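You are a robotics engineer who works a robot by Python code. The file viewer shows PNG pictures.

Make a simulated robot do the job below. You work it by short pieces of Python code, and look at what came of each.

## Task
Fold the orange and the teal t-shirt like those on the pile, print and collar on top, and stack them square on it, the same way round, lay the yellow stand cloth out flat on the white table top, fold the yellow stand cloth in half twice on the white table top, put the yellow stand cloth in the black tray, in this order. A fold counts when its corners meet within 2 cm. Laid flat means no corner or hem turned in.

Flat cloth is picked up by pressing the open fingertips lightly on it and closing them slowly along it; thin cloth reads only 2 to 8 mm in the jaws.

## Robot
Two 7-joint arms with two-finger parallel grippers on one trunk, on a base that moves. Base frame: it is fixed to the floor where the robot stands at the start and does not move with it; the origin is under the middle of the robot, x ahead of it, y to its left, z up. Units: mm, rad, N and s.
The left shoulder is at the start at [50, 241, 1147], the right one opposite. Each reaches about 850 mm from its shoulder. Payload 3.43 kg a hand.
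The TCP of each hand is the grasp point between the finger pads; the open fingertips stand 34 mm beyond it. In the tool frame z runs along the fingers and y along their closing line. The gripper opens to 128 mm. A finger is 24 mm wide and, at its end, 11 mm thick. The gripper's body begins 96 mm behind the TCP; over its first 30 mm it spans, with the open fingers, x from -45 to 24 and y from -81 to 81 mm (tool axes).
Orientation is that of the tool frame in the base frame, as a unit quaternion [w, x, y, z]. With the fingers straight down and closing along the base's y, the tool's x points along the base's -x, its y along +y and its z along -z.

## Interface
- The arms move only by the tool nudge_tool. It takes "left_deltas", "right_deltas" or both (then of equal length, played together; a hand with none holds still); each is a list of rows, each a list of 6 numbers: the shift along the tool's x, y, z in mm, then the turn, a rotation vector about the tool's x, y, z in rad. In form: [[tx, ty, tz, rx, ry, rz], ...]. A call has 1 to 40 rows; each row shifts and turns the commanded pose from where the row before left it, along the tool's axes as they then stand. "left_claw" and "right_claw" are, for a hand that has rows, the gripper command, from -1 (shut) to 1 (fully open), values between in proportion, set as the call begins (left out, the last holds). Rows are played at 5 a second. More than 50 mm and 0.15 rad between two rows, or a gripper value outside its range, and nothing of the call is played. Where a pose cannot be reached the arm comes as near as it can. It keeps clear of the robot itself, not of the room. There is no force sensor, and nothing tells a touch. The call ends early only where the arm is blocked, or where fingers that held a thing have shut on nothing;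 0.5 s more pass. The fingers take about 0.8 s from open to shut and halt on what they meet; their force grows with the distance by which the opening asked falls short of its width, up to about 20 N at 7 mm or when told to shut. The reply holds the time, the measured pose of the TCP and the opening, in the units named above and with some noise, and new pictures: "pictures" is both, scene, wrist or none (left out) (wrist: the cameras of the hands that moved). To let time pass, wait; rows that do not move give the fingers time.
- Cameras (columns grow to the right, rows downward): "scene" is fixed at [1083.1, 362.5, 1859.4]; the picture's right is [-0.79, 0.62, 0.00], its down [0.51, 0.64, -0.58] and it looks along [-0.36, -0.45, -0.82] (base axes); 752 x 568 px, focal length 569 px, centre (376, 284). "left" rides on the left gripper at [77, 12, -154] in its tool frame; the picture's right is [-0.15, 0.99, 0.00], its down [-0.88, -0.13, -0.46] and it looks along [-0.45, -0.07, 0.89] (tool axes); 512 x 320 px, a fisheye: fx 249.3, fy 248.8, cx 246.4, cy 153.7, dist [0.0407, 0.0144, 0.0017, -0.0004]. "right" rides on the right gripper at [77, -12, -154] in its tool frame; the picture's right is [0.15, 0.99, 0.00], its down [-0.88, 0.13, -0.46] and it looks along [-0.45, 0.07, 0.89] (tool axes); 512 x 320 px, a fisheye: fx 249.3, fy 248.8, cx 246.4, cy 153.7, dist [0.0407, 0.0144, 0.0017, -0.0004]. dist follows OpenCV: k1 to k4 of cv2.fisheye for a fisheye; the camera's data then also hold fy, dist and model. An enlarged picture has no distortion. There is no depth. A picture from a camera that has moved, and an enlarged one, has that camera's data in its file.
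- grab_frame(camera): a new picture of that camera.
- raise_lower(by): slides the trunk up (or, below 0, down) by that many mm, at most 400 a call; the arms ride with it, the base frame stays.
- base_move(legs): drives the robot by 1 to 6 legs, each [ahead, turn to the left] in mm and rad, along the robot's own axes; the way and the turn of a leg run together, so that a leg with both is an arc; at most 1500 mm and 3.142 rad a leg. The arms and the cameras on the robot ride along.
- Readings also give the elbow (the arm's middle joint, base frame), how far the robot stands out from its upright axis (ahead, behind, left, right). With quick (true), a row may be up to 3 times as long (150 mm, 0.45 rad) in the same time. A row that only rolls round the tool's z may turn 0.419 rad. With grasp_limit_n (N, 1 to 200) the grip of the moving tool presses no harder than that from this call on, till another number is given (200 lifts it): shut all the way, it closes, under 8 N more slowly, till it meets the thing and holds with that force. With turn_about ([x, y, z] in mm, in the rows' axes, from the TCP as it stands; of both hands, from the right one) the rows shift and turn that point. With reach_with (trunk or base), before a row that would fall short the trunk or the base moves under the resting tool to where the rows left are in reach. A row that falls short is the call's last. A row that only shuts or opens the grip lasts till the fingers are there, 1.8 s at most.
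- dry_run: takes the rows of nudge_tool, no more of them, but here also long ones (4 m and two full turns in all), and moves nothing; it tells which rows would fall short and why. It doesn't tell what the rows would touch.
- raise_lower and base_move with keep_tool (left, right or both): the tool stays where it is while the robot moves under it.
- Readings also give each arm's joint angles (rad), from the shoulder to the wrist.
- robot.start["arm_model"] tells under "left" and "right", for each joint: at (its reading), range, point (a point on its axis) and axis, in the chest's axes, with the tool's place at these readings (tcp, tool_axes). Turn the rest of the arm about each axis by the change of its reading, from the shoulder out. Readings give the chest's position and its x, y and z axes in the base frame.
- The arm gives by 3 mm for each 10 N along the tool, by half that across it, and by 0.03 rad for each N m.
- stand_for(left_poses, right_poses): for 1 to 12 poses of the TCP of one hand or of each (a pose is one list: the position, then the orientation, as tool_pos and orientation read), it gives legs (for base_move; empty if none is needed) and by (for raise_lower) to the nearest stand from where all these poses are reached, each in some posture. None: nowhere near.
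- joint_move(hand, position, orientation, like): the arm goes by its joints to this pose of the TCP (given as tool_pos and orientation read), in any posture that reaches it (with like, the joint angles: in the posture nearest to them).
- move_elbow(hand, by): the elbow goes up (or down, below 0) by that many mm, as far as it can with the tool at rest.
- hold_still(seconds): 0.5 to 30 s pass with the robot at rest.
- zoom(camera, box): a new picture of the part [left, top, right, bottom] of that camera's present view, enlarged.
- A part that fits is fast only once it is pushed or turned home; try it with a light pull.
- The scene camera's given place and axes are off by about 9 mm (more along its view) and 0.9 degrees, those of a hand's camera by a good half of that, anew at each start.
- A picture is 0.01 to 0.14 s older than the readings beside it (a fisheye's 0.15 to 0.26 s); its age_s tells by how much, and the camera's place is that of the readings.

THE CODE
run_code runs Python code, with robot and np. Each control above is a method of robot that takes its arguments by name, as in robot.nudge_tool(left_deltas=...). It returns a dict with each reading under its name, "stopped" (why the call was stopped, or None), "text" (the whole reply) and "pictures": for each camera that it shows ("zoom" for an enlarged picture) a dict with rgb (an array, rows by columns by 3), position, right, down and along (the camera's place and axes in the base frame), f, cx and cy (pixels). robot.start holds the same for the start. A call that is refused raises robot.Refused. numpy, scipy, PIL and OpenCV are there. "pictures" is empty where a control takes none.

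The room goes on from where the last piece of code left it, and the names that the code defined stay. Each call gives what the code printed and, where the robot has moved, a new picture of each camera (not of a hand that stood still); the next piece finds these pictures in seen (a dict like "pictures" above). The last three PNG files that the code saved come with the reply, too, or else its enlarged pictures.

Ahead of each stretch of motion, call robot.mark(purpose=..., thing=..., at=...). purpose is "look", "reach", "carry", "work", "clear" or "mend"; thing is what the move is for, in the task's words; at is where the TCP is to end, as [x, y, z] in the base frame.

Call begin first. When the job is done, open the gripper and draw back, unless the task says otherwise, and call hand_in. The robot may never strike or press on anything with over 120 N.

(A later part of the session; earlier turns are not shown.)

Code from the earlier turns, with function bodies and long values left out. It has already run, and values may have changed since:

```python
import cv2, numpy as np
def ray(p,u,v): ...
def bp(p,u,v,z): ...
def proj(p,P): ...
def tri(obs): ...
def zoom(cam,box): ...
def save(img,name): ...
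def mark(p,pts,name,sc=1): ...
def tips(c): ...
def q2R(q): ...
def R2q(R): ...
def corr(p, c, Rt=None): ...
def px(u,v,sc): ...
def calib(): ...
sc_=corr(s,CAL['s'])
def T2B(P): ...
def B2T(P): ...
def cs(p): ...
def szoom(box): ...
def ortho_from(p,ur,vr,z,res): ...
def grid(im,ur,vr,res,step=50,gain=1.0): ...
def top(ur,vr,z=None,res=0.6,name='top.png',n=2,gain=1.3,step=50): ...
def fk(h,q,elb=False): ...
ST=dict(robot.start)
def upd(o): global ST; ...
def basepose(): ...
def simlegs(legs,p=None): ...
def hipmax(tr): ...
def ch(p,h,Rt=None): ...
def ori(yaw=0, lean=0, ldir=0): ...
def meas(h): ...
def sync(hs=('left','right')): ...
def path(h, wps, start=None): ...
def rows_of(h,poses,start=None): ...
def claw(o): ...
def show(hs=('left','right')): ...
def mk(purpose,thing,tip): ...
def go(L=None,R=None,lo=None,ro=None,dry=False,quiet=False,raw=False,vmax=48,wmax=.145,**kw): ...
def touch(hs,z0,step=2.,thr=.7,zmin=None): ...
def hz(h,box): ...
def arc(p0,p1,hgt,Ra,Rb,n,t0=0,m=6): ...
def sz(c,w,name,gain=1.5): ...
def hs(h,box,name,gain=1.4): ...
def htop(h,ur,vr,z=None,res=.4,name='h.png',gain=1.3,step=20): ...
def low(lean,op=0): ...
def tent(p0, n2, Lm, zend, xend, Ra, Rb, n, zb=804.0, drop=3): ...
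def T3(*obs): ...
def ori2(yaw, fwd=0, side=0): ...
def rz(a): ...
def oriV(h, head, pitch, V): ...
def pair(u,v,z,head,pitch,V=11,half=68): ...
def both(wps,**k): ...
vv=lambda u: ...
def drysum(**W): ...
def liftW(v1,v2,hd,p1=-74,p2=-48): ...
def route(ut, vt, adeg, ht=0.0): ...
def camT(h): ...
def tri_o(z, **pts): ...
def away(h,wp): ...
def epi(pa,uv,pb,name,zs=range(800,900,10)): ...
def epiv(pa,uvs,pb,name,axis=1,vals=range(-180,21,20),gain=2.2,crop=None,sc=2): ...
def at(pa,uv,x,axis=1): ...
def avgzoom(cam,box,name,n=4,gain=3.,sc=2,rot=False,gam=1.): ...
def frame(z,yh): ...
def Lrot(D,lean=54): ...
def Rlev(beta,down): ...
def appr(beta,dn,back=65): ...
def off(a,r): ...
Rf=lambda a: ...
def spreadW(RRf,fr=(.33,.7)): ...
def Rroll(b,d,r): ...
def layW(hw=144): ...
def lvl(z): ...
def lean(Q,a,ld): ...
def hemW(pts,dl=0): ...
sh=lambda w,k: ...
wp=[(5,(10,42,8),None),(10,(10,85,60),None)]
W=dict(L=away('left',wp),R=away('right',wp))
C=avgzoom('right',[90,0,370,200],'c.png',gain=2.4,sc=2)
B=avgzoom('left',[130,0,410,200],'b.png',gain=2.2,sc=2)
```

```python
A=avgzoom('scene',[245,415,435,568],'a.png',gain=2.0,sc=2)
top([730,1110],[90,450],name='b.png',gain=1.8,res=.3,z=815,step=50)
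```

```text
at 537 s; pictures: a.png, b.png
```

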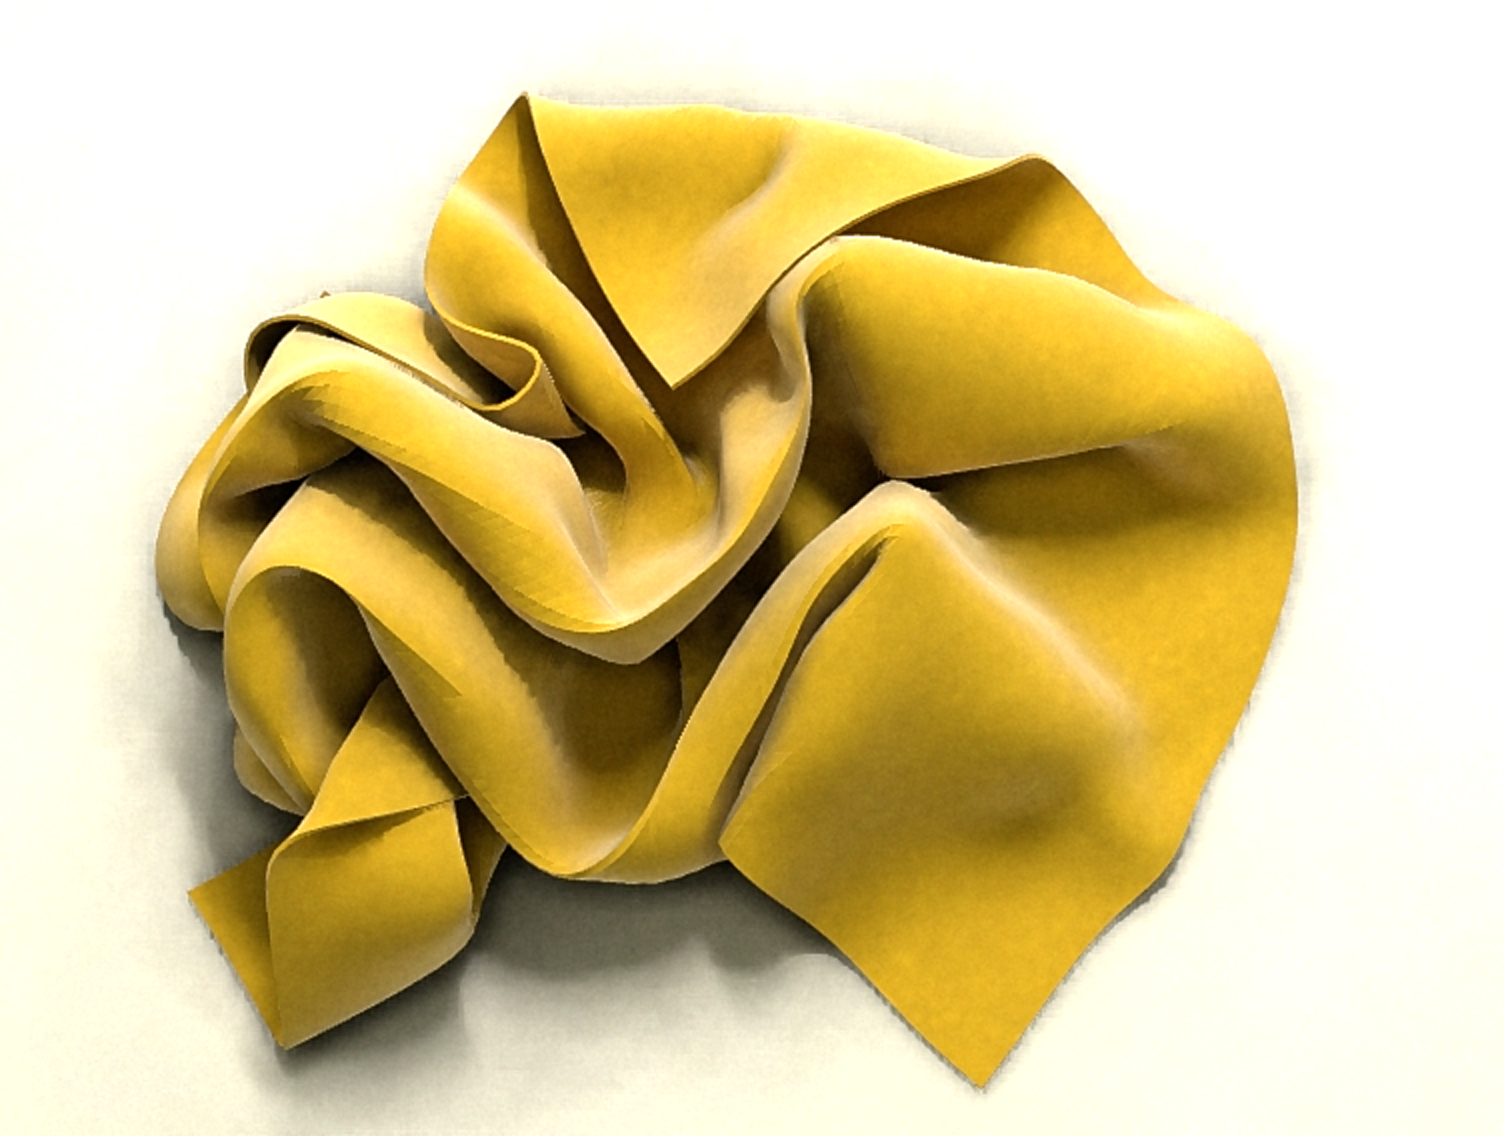

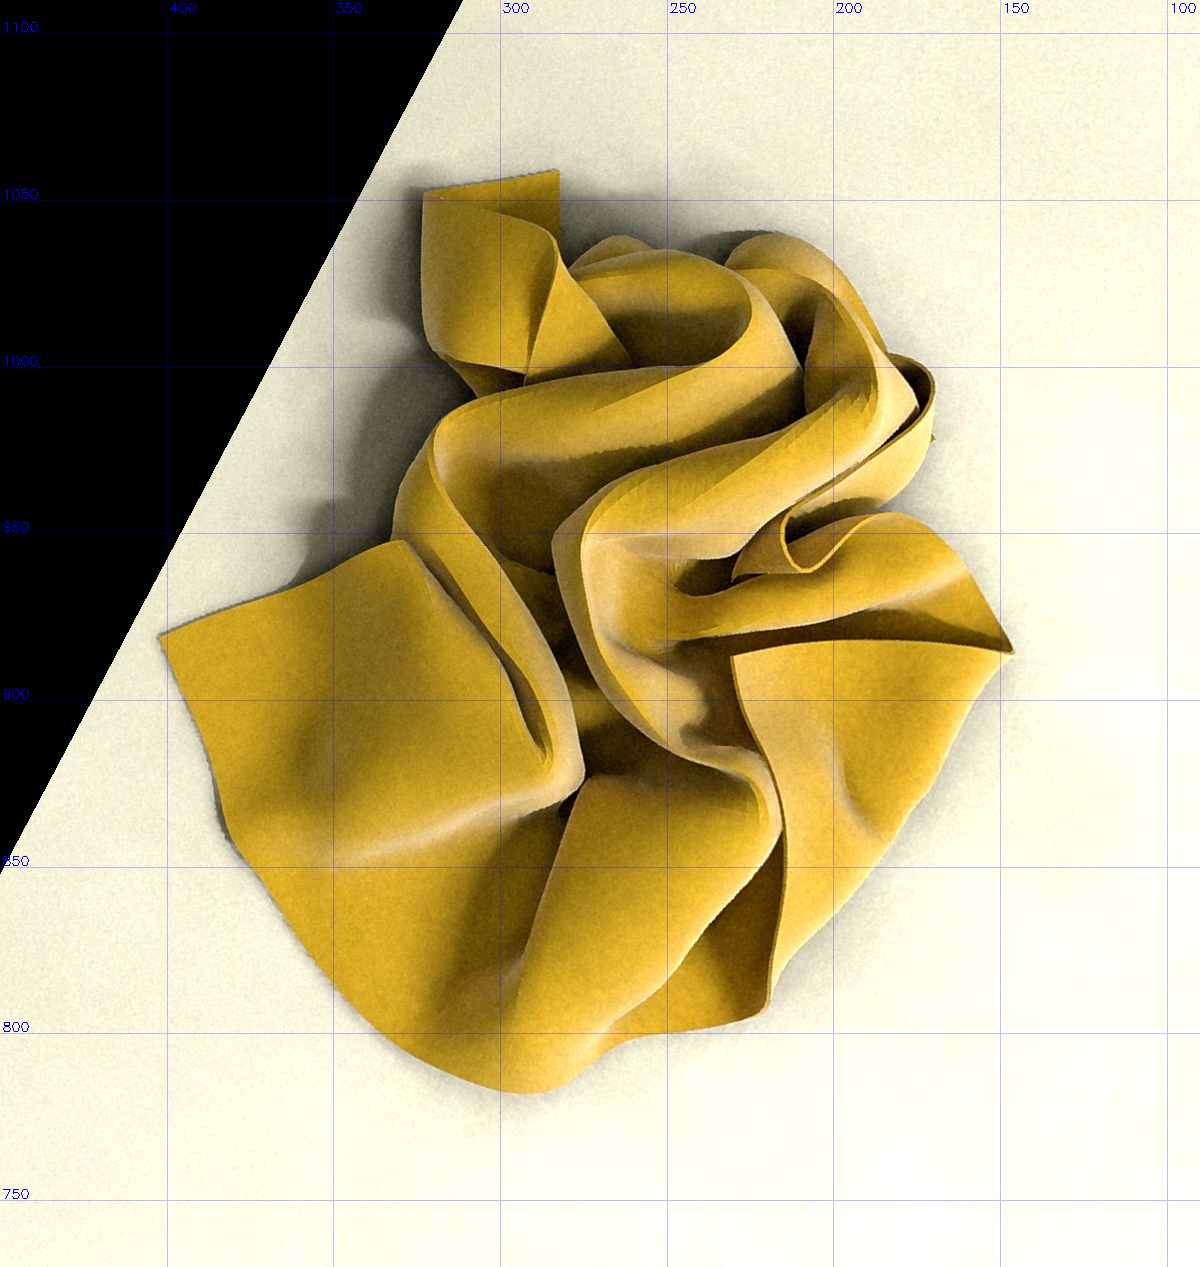

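```python
for q in ((692,567),(751,521)): print(at(sc_,q,0,axis=2))
print(ST['stands out'])
A=avgzoom('scene',[560,400,752,568],'a.png',gain=1.8,sc=1)
```

```text
[ 18.3 749.6   0. ]
[-241.9  741.5    0. ]
[650.0, 280.0, 460.0, 470.0]
at 537 s; pictures: a.png
```

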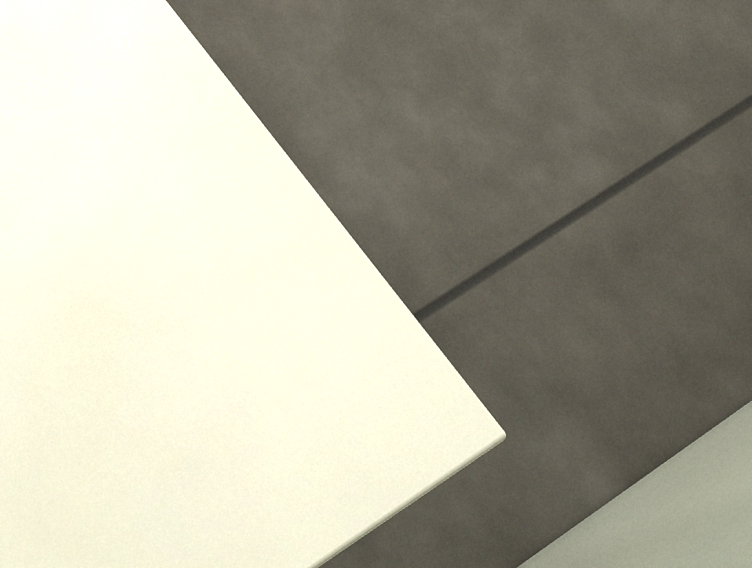

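```python
Lw=[(10,[600,-515,1010],lean(ori(60,0,0),18,150))];Rw=[(10,[600,-835,1010],lean(ori(-90,0,0),18,215))]
print(drysum(L=Lw,R=Rw))
legs=route(255,100,95)
tr=simlegs(legs)
mk('reach','yellow stand cloth',[897,385,803])
go(L=Lw,R=Rw,lo=30,ro=30);print(ST['stands out'])
```

```text
every row is in reach
[[0, 1.6528996422822155], [642.2450437923193, 0], [221.7718931399101, -1.6580627893946132]] [255. 100.  -0.] hip 390.00610540365017
t 539.3 rows 10
left tip [ 599.8 -515.6 1010.1] err [-0.2 -0.6  0.1] ang 0.2 open 30.3 q [1.51, 0.88, -1.04, 2.15, -1.55, 1.76, -0.85]
right tip [ 599.9 -835.  1009.6] err [-0.1 -0.  -0.4] ang 0.3 open 29.6 q [1.47, 0.82, -1.0, 2.14, -1.57, 1.78, -0.29]
[450.0, 280.0, 540.0, 530.0]
at 539 s; pictures: scene, right, left
```

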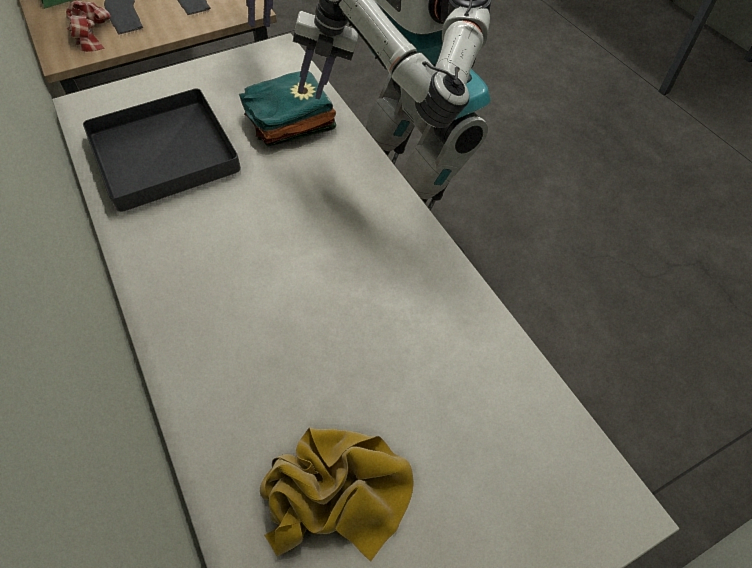

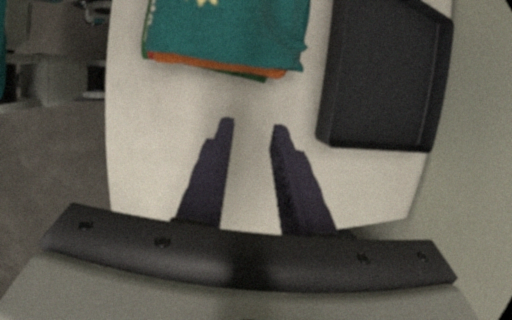

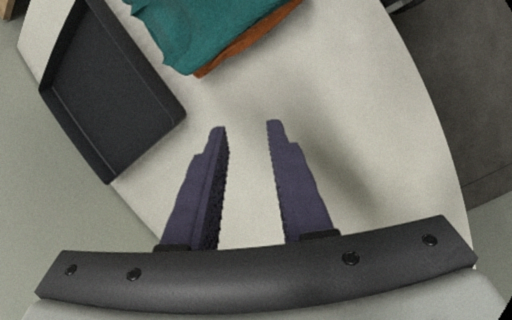

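```python
print(B2T(ST['left_elbow']),B2T(ST['right_elbow']))
```

```text
[ 439.3 -215.7 1139. ] [  453.9 -1141.4  1131. ]
at 539 s; pictures: none, as the robot has not moved
```

```python
o=upd(robot.base_move(legs=legs));print(basepose(),o['stopped'],ST['stands out'])
upd(robot.hold_still(seconds=.5));sync(['left','right']);show()
top([450,760],[-830,-550],name='a.png',gain=1.8,res=.4,z=890,step=20)
```

```text
(np.float64(256.7098995529438), np.float64(106.26254030239222), np.float64(0.017163147112397636)) None [450.0, 280.0, 540.0, 530.0]
left tip [ 674.2  277.  1010. ] err [0. 0. 0.] ang 0.0 open 30.3 q [1.51, 0.88, -1.04, 2.15, -1.55, 1.76, -0.85]
right tip [ 677.9  -41.8 1009.6] err [0. 0. 0.] ang 0.0 open 29.6 q [1.47, 0.82, -1.0, 2.14, -1.57, 1.78, -0.28]
at 551 s; pictures: scene, right, left, a.png
```

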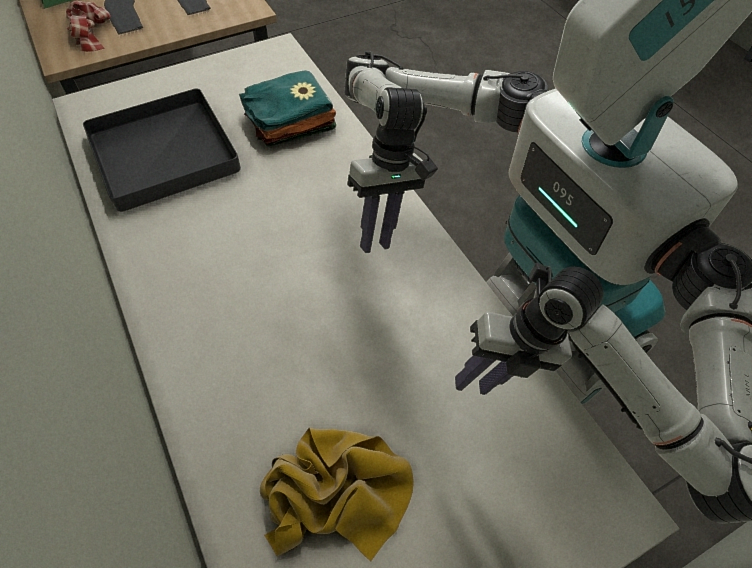

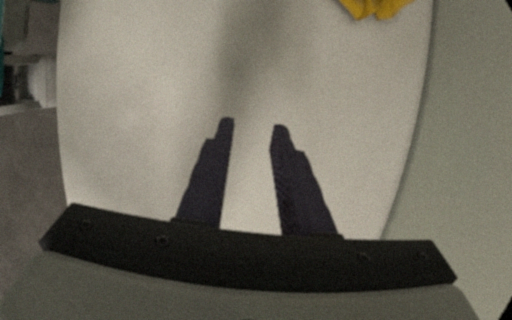

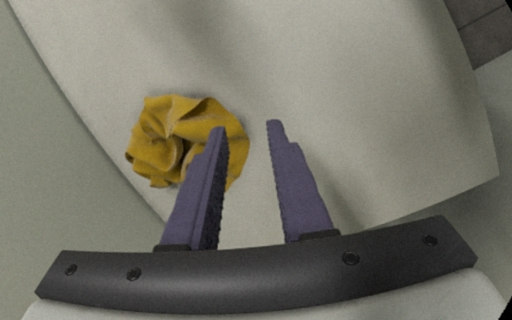

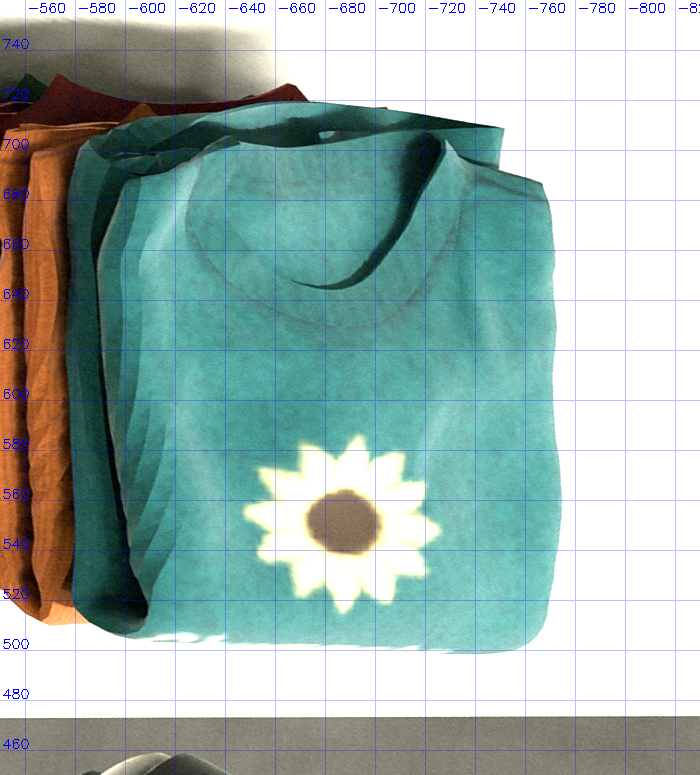

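```python
Lw=[(11,[885,385,880],ori(20,9,199))];Rw=[(11,[850,130,935],lean(ori(-40,0,0),35,220))]
print(drysum(L=Lw,R=Rw))
go(L=Lw,R=Rw,lo=28,ro=30);print(ST['stands out'])
C=avgzoom('right',[150,10,370,200],'c.png',gain=2.0,sc=2)
htop('left',[830,980],[310,450],res=.2,name='b.png',gain=1.8,z=803)
A=avgzoom('scene',[245,415,435,568],'a.png',gain=2.0,sc=2)
```

```text
every row is in reach
t 554.1 rows 11
left tip [884.9 385.  880.6] err [-0.1  0.   0.6] ang 0.4 open 27.5 q [1.45, 0.55, -1.31, 1.08, -1.87, 1.59, -2.3]
right tip [849.3 130.  934.8] err [-0.7  0.  -0.2] ang 0.2 open 29.6 q [1.37, 0.39, -1.26, 1.6, -2.03, 1.25, -1.26]
[660.0, 280.0, 450.0, 410.0]
at 554 s; pictures: scene, right, left, c.png, b.png, a.png
```

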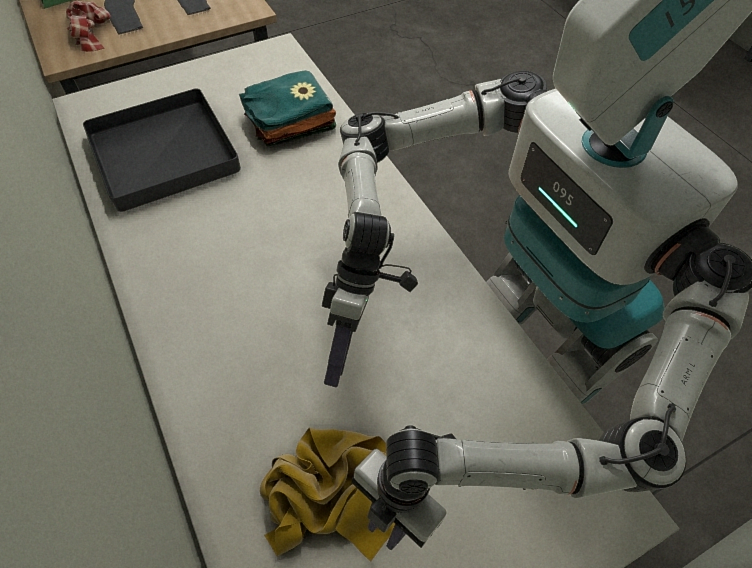

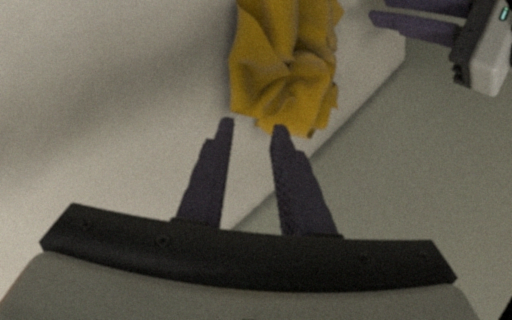

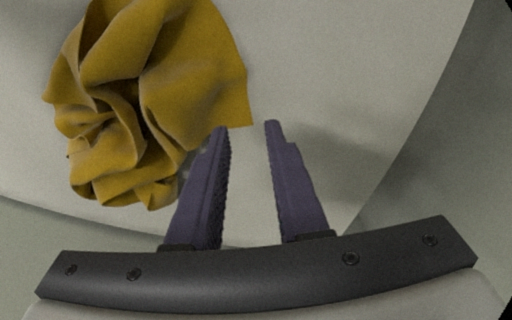

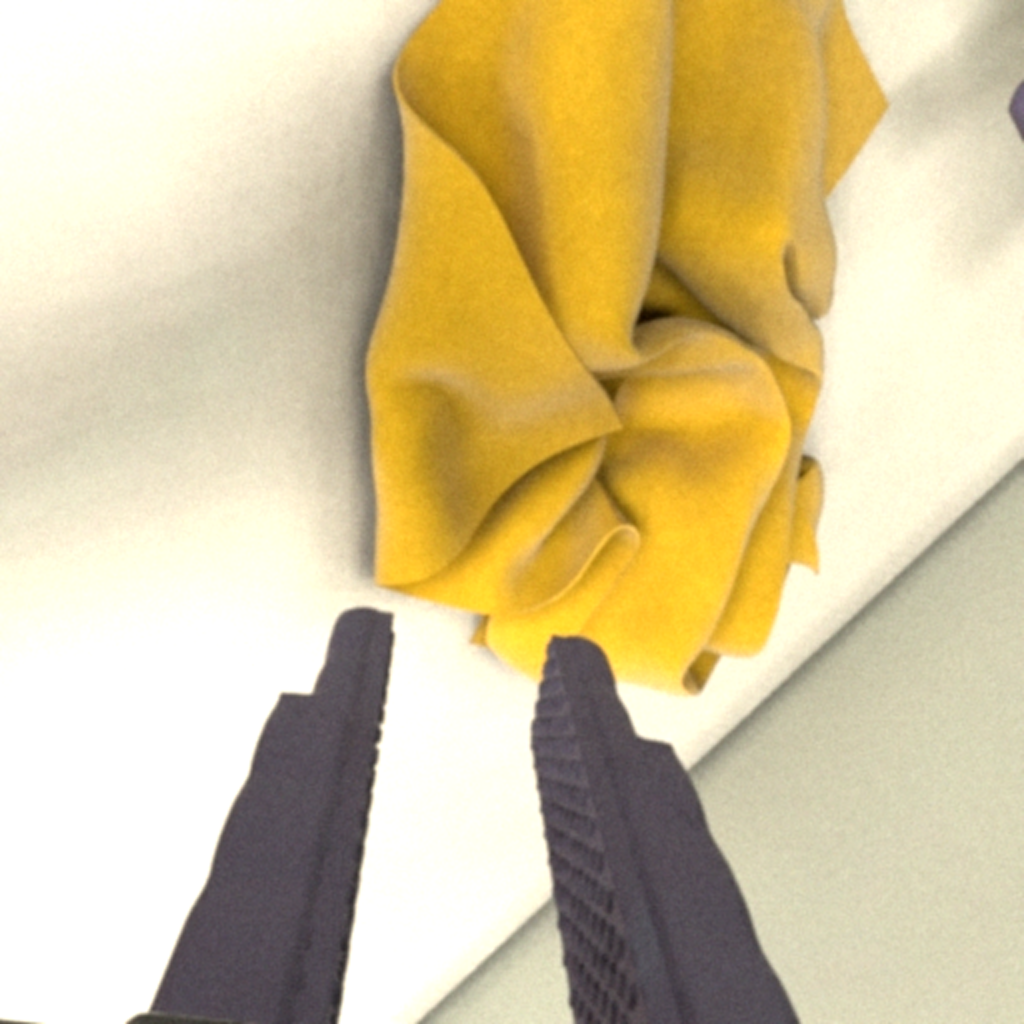

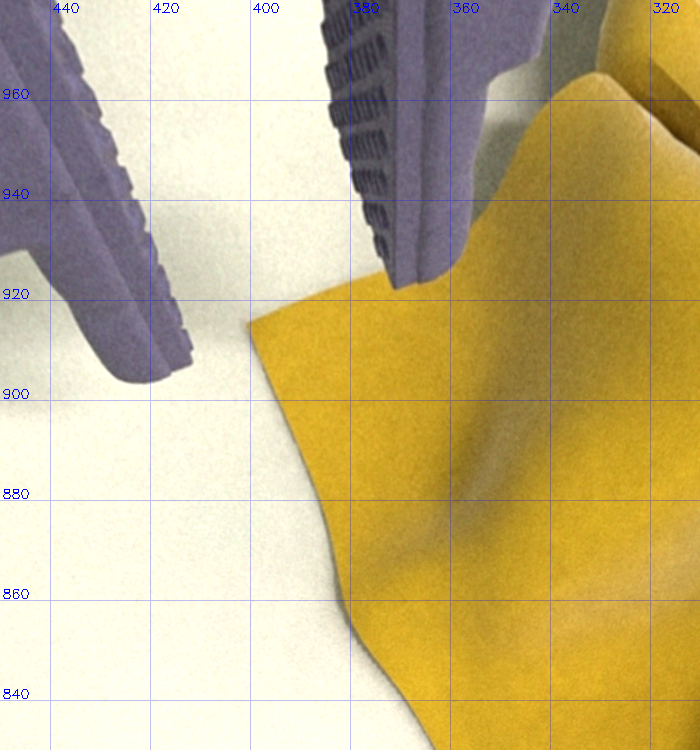

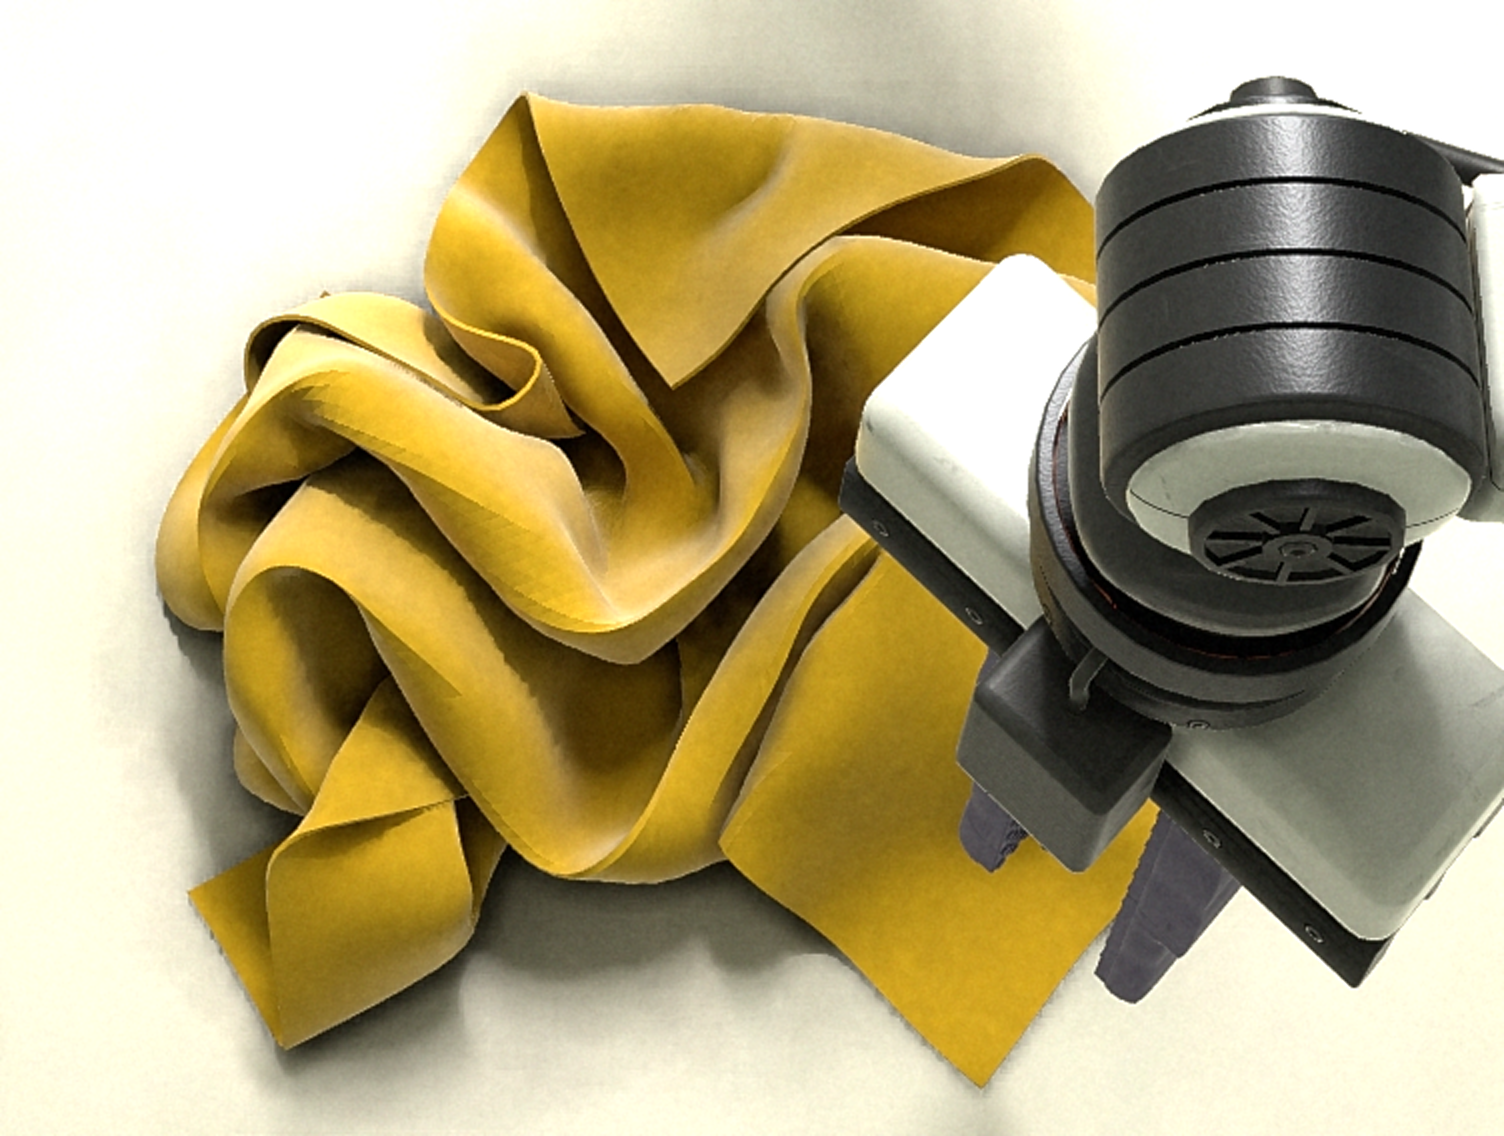

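```python
for nm,a,c in (('B',(674,388),(622,429)),('A',(982,1087),(887,102)),('foldfar',(528,95),(378,585)),('foldnear',(1040,158),(396,70)),('ridge',(835,240),(590,370)),('loop',(540,355),(635,532)),('D?',(325,293),(470,642)),('bump',(790,150),(420,378))):
    X,e=T3((A,a[0]/2,a[1]/2),(C,c[0]/2,c[1]/2));print(nm,X,np.round(e,1))
epiv(A,[(640/2,335/2),(600/2,280/2),(560/2,190/2),(720/2,350/2),(770/2,290/2),(680/2,280/2),(710/2,440/2)],C,'a.png',axis=2,vals=range(800,881,10),gain=2.0,crop=[170,130,350,300],sc=5)
```

```text
B [914.3 238.4 837.7] [0.5 0.5]
A [915.2 401.9 800.7] [2.6 2.6]
foldfar [913.9 147.1 815.3] [0.5 0.5]
foldnear [801.4 223.6 810.1] [5.7 5.7]
ridge [870.  226.9 856.2] [3.7 3.7]
loop [939.8 221.7 852.5] [1. 1.]
D? [977.7 166.  801.7] [0.5 0.5]
bump [862.4 192.  819.2] [0.4 0.4]
at 554 s; pictures: a.png
```

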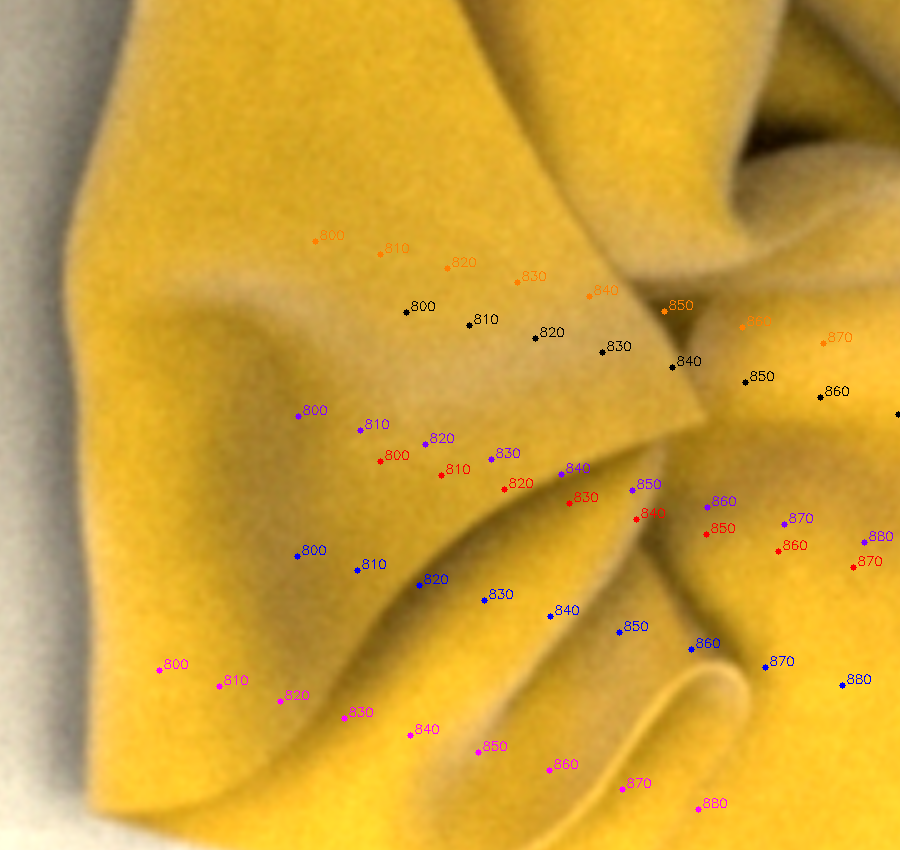

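```python
sync(['left','right']); show()
import inspect
top((740,1120),(100,460),z=810,res=0.6,name='y0.png',gain=1.8)
```

```text
left tip [884.9 385.  880.6] err [0. 0. 0.] ang 0.0 open 27.5 q [1.45, 0.55, -1.31, 1.08, -1.87, 1.59, -2.3]
right tip [849.3 130.  934.8] err [0. 0. 0.] ang 0.0 open 29.6 q [1.37, 0.39, -1.26, 1.6, -2.03, 1.25, -1.26]
(ut, vt, adeg, ht=0.0)
at 554 s; pictures: y0.png
```

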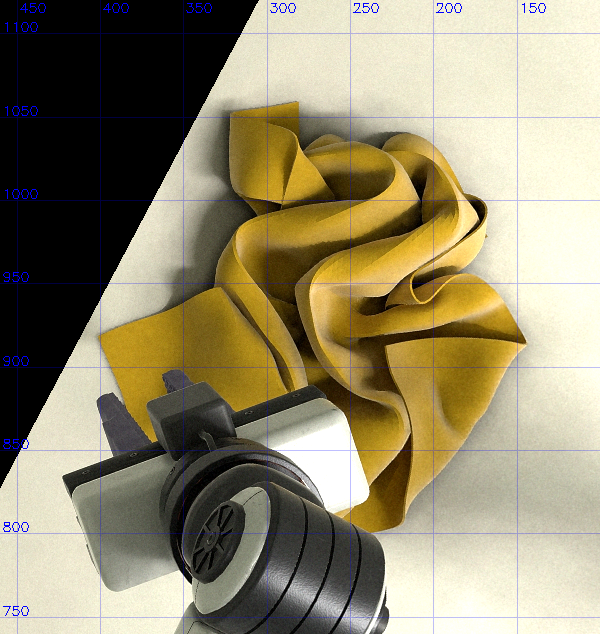

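```python
hs('left',[0,0,512,320],'l.png',gain=1.8)
hs('right',[0,0,512,320],'r.png',gain=1.8)
```

```text
at 554 s; pictures: l.png, r.png
```

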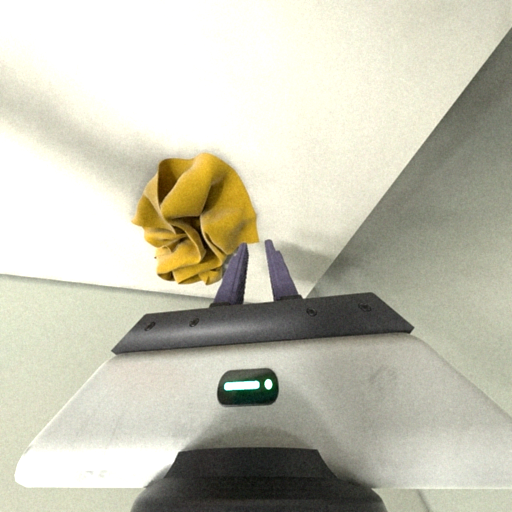

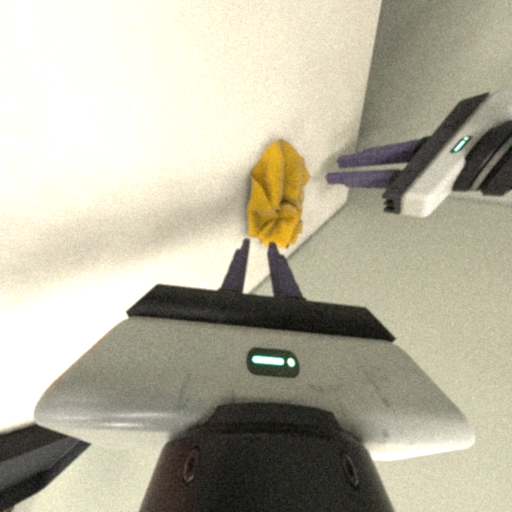

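```python
A=sz([900,230,835],200,'a.png',gain=2.0)
Lz=hs('left',[120,130,260,230],'l.png',gain=2.0)
htop('left',(790,1000),(130,330),z=835,res=0.3,name='h.png',gain=2.0)
```

```text
at 554 s; pictures: a.png, l.png, h.png
```

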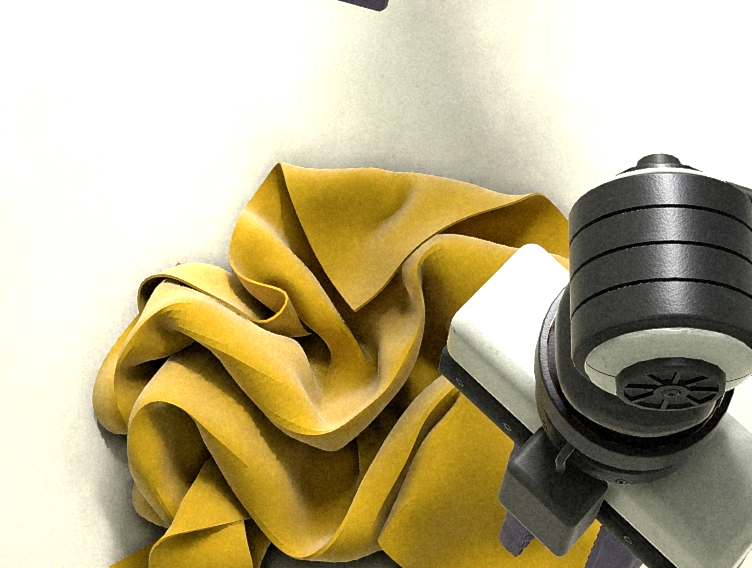

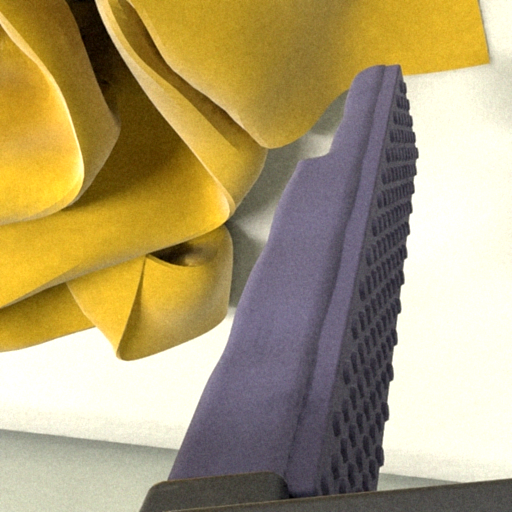

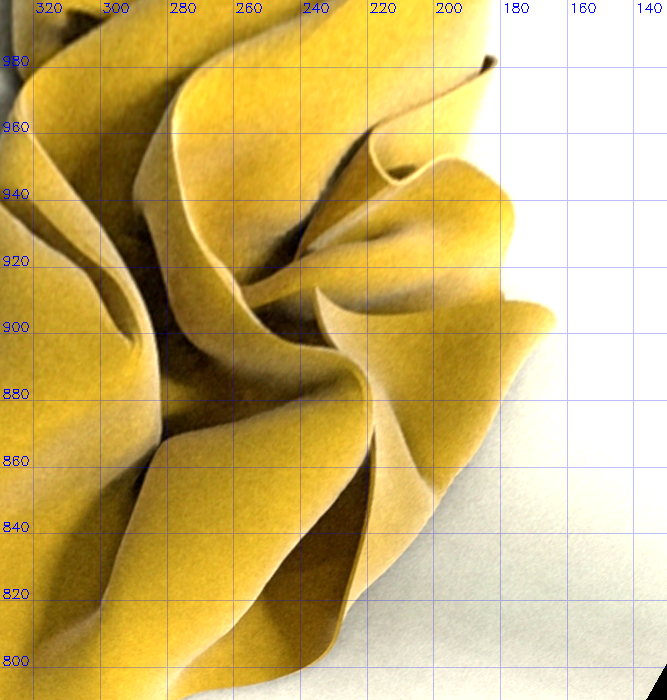

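```python
htop('left',(780,980),(290,450),z=802,res=0.25,name='h.png',gain=1.8)
print({k:(B2T(v).round(0) if 'elbow' in k else v) for k,v in ST.items() if 'elbow' in k or 'stand' in k or 'chest' in k})
```

```text
{'left_elbow': array([ 574.,  495., 1114.]), 'right_elbow': array([ 601., -232., 1090.]), 'stands out': [660.0, 280.0, 450.0, 410.0], 'chest position': [270.0, 57.5, 1142.7], 'chest axes': [[0.987, -0.1609, 0.0], [0.1609, 0.987, 0.0], [0.0, 0.0, 1.0]]}
at 554 s; pictures: h.png
```

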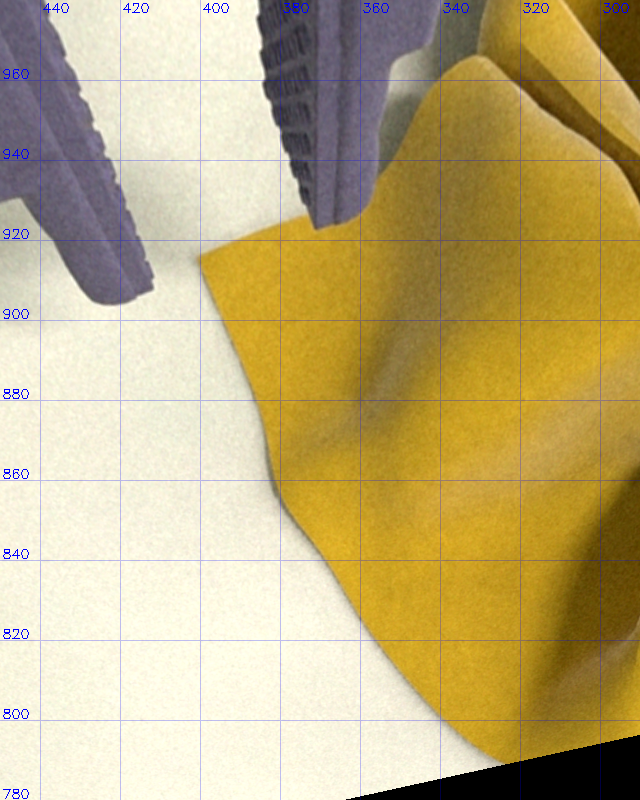

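```python
for ln in (4,6,8):
    print(ln,drysum(L=[(4,(906,383,802.5),ori(23,ln,200))]))
```

```text
4 every row is in reach
6 every row is in reach
8 every row is in reach
at 554 s; pictures: scene
```

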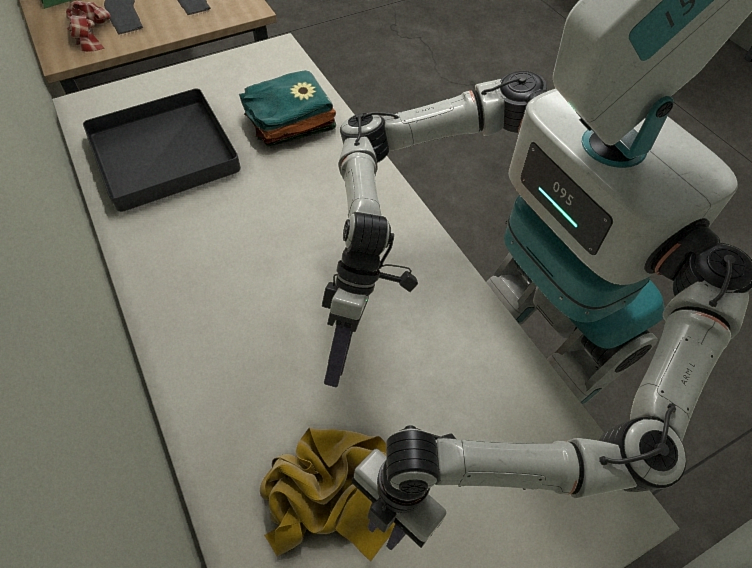

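```python
mk('reach','yellow stand cloth',(906,383,802))
go(L=[(4,(905,383,815),ori(23,4,200)),(7,(906,383,801.8),None)],lo=28)
hs('left',[200,110,300,190],'l.png',gain=1.8)
A=sz([905,380,805],110,'a.png',gain=1.8)
```

```text
t 555.8 rows 7
left tip [905.9 383.2 803.2] err [-0.1  0.2  1.4] ang 0.3 open 27.2 q [1.37, 0.36, -1.33, 0.66, -1.85, 1.47, -2.47]
at 556 s; pictures: scene, left, l.png, a.png
```

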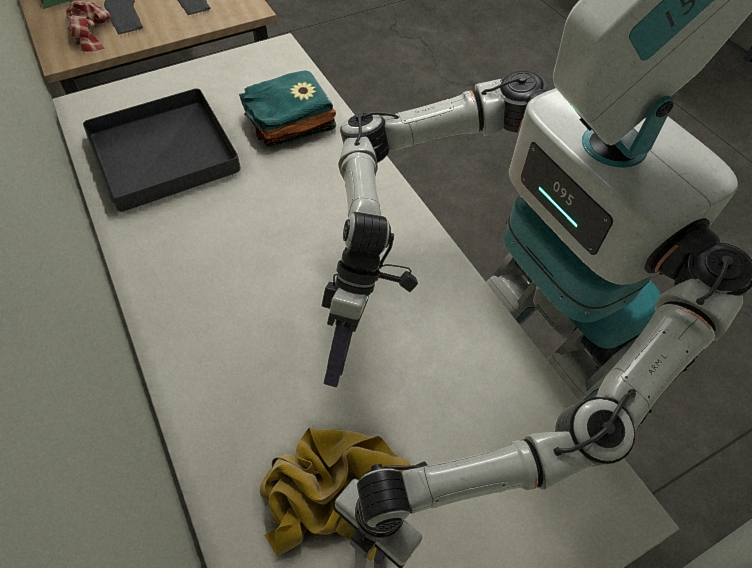

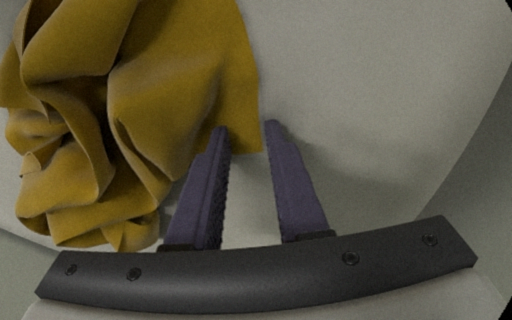

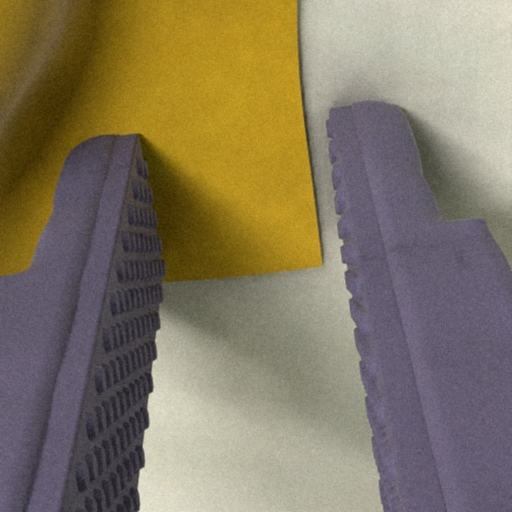

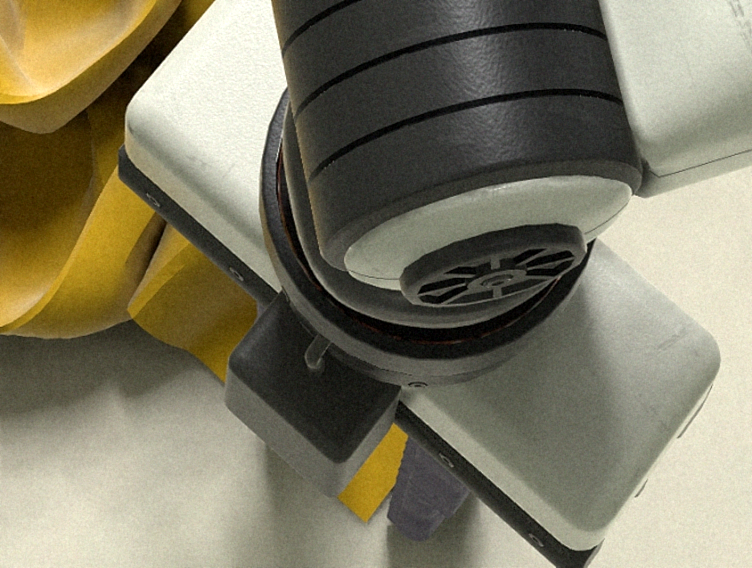

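```python
go(L=[(7,None,None)],lo=0,grasp_limit_n=6)
hs('left',[200,110,300,190],'l.png',gain=1.8)
```

```text
t 559.1 rows 7
left tip [906.2 382.7 803.9] err [ 0.2 -0.3  2.1] ang 0.5 open 5.8 q [1.37, 0.36, -1.33, 0.67, -1.85, 1.46, -2.47]
at 559 s; pictures: scene, left, l.png
```

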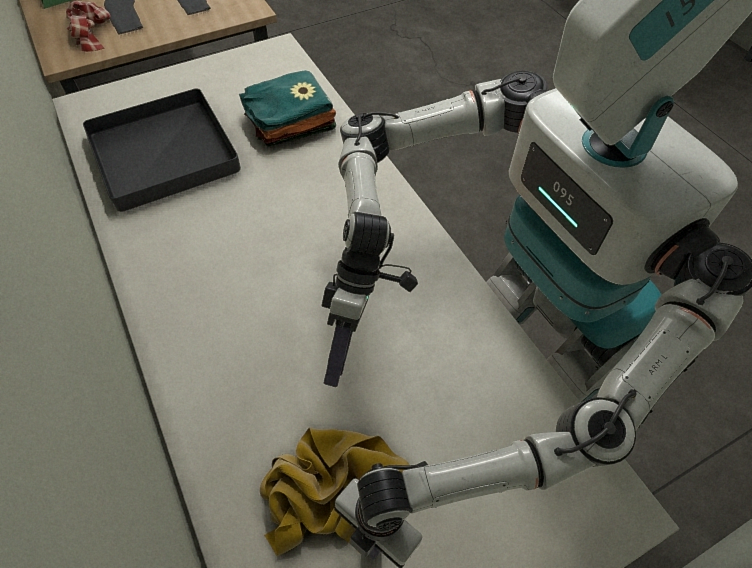

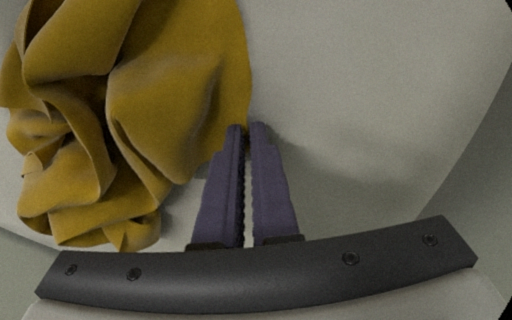

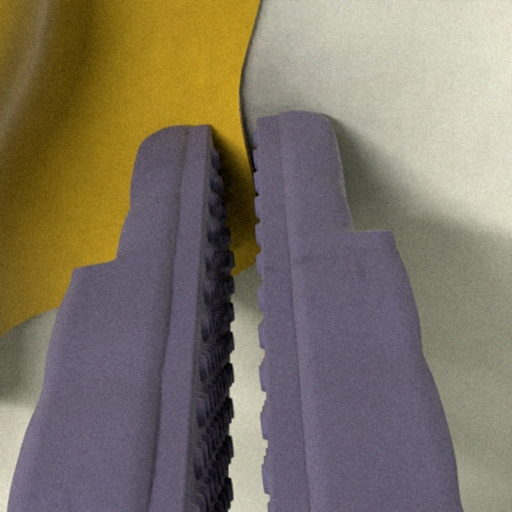

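```python
hs('left',[220,105,275,165],'l.png',gain=2.6)
A=sz([905,380,805],110,'a.png',gain=1.8)
```

```text
at 559 s; pictures: l.png, a.png
```

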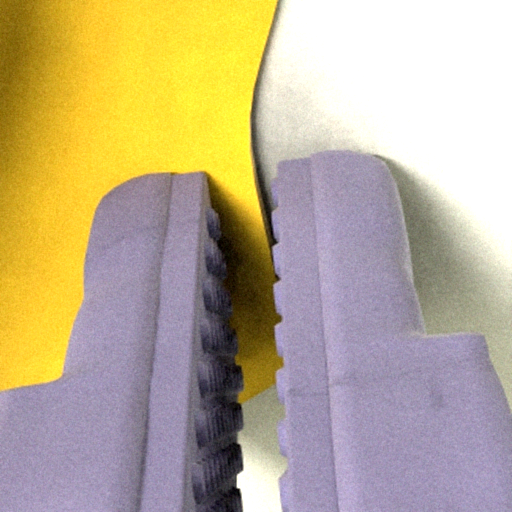

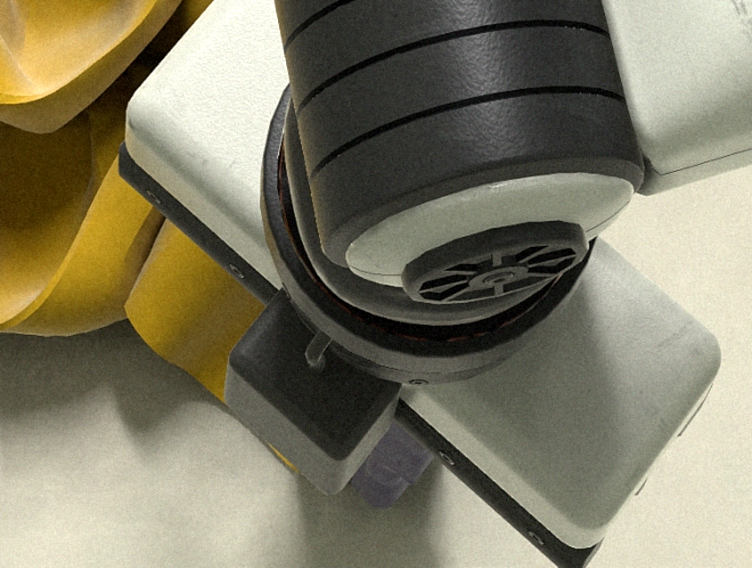

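```python
mk('carry','yellow stand cloth',(900,385,822))
go(L=[(2,None,None),(5,(900,385,822),None)],lo=0,grasp_limit_n=15)
hs('left',[200,100,300,180],'l.png',gain=2.0)
A=sz([905,380,805],110,'a.png',gain=1.8)
```

```text
t 560.5 rows 5
left tip [899.8 385.  821.9] err [-0.2 -0.  -0.1] ang 0.2 open 1.7 q [1.4, 0.4, -1.33, 0.74, -1.85, 1.51, -2.43]
at 561 s; pictures: scene, left, l.png, a.png
```

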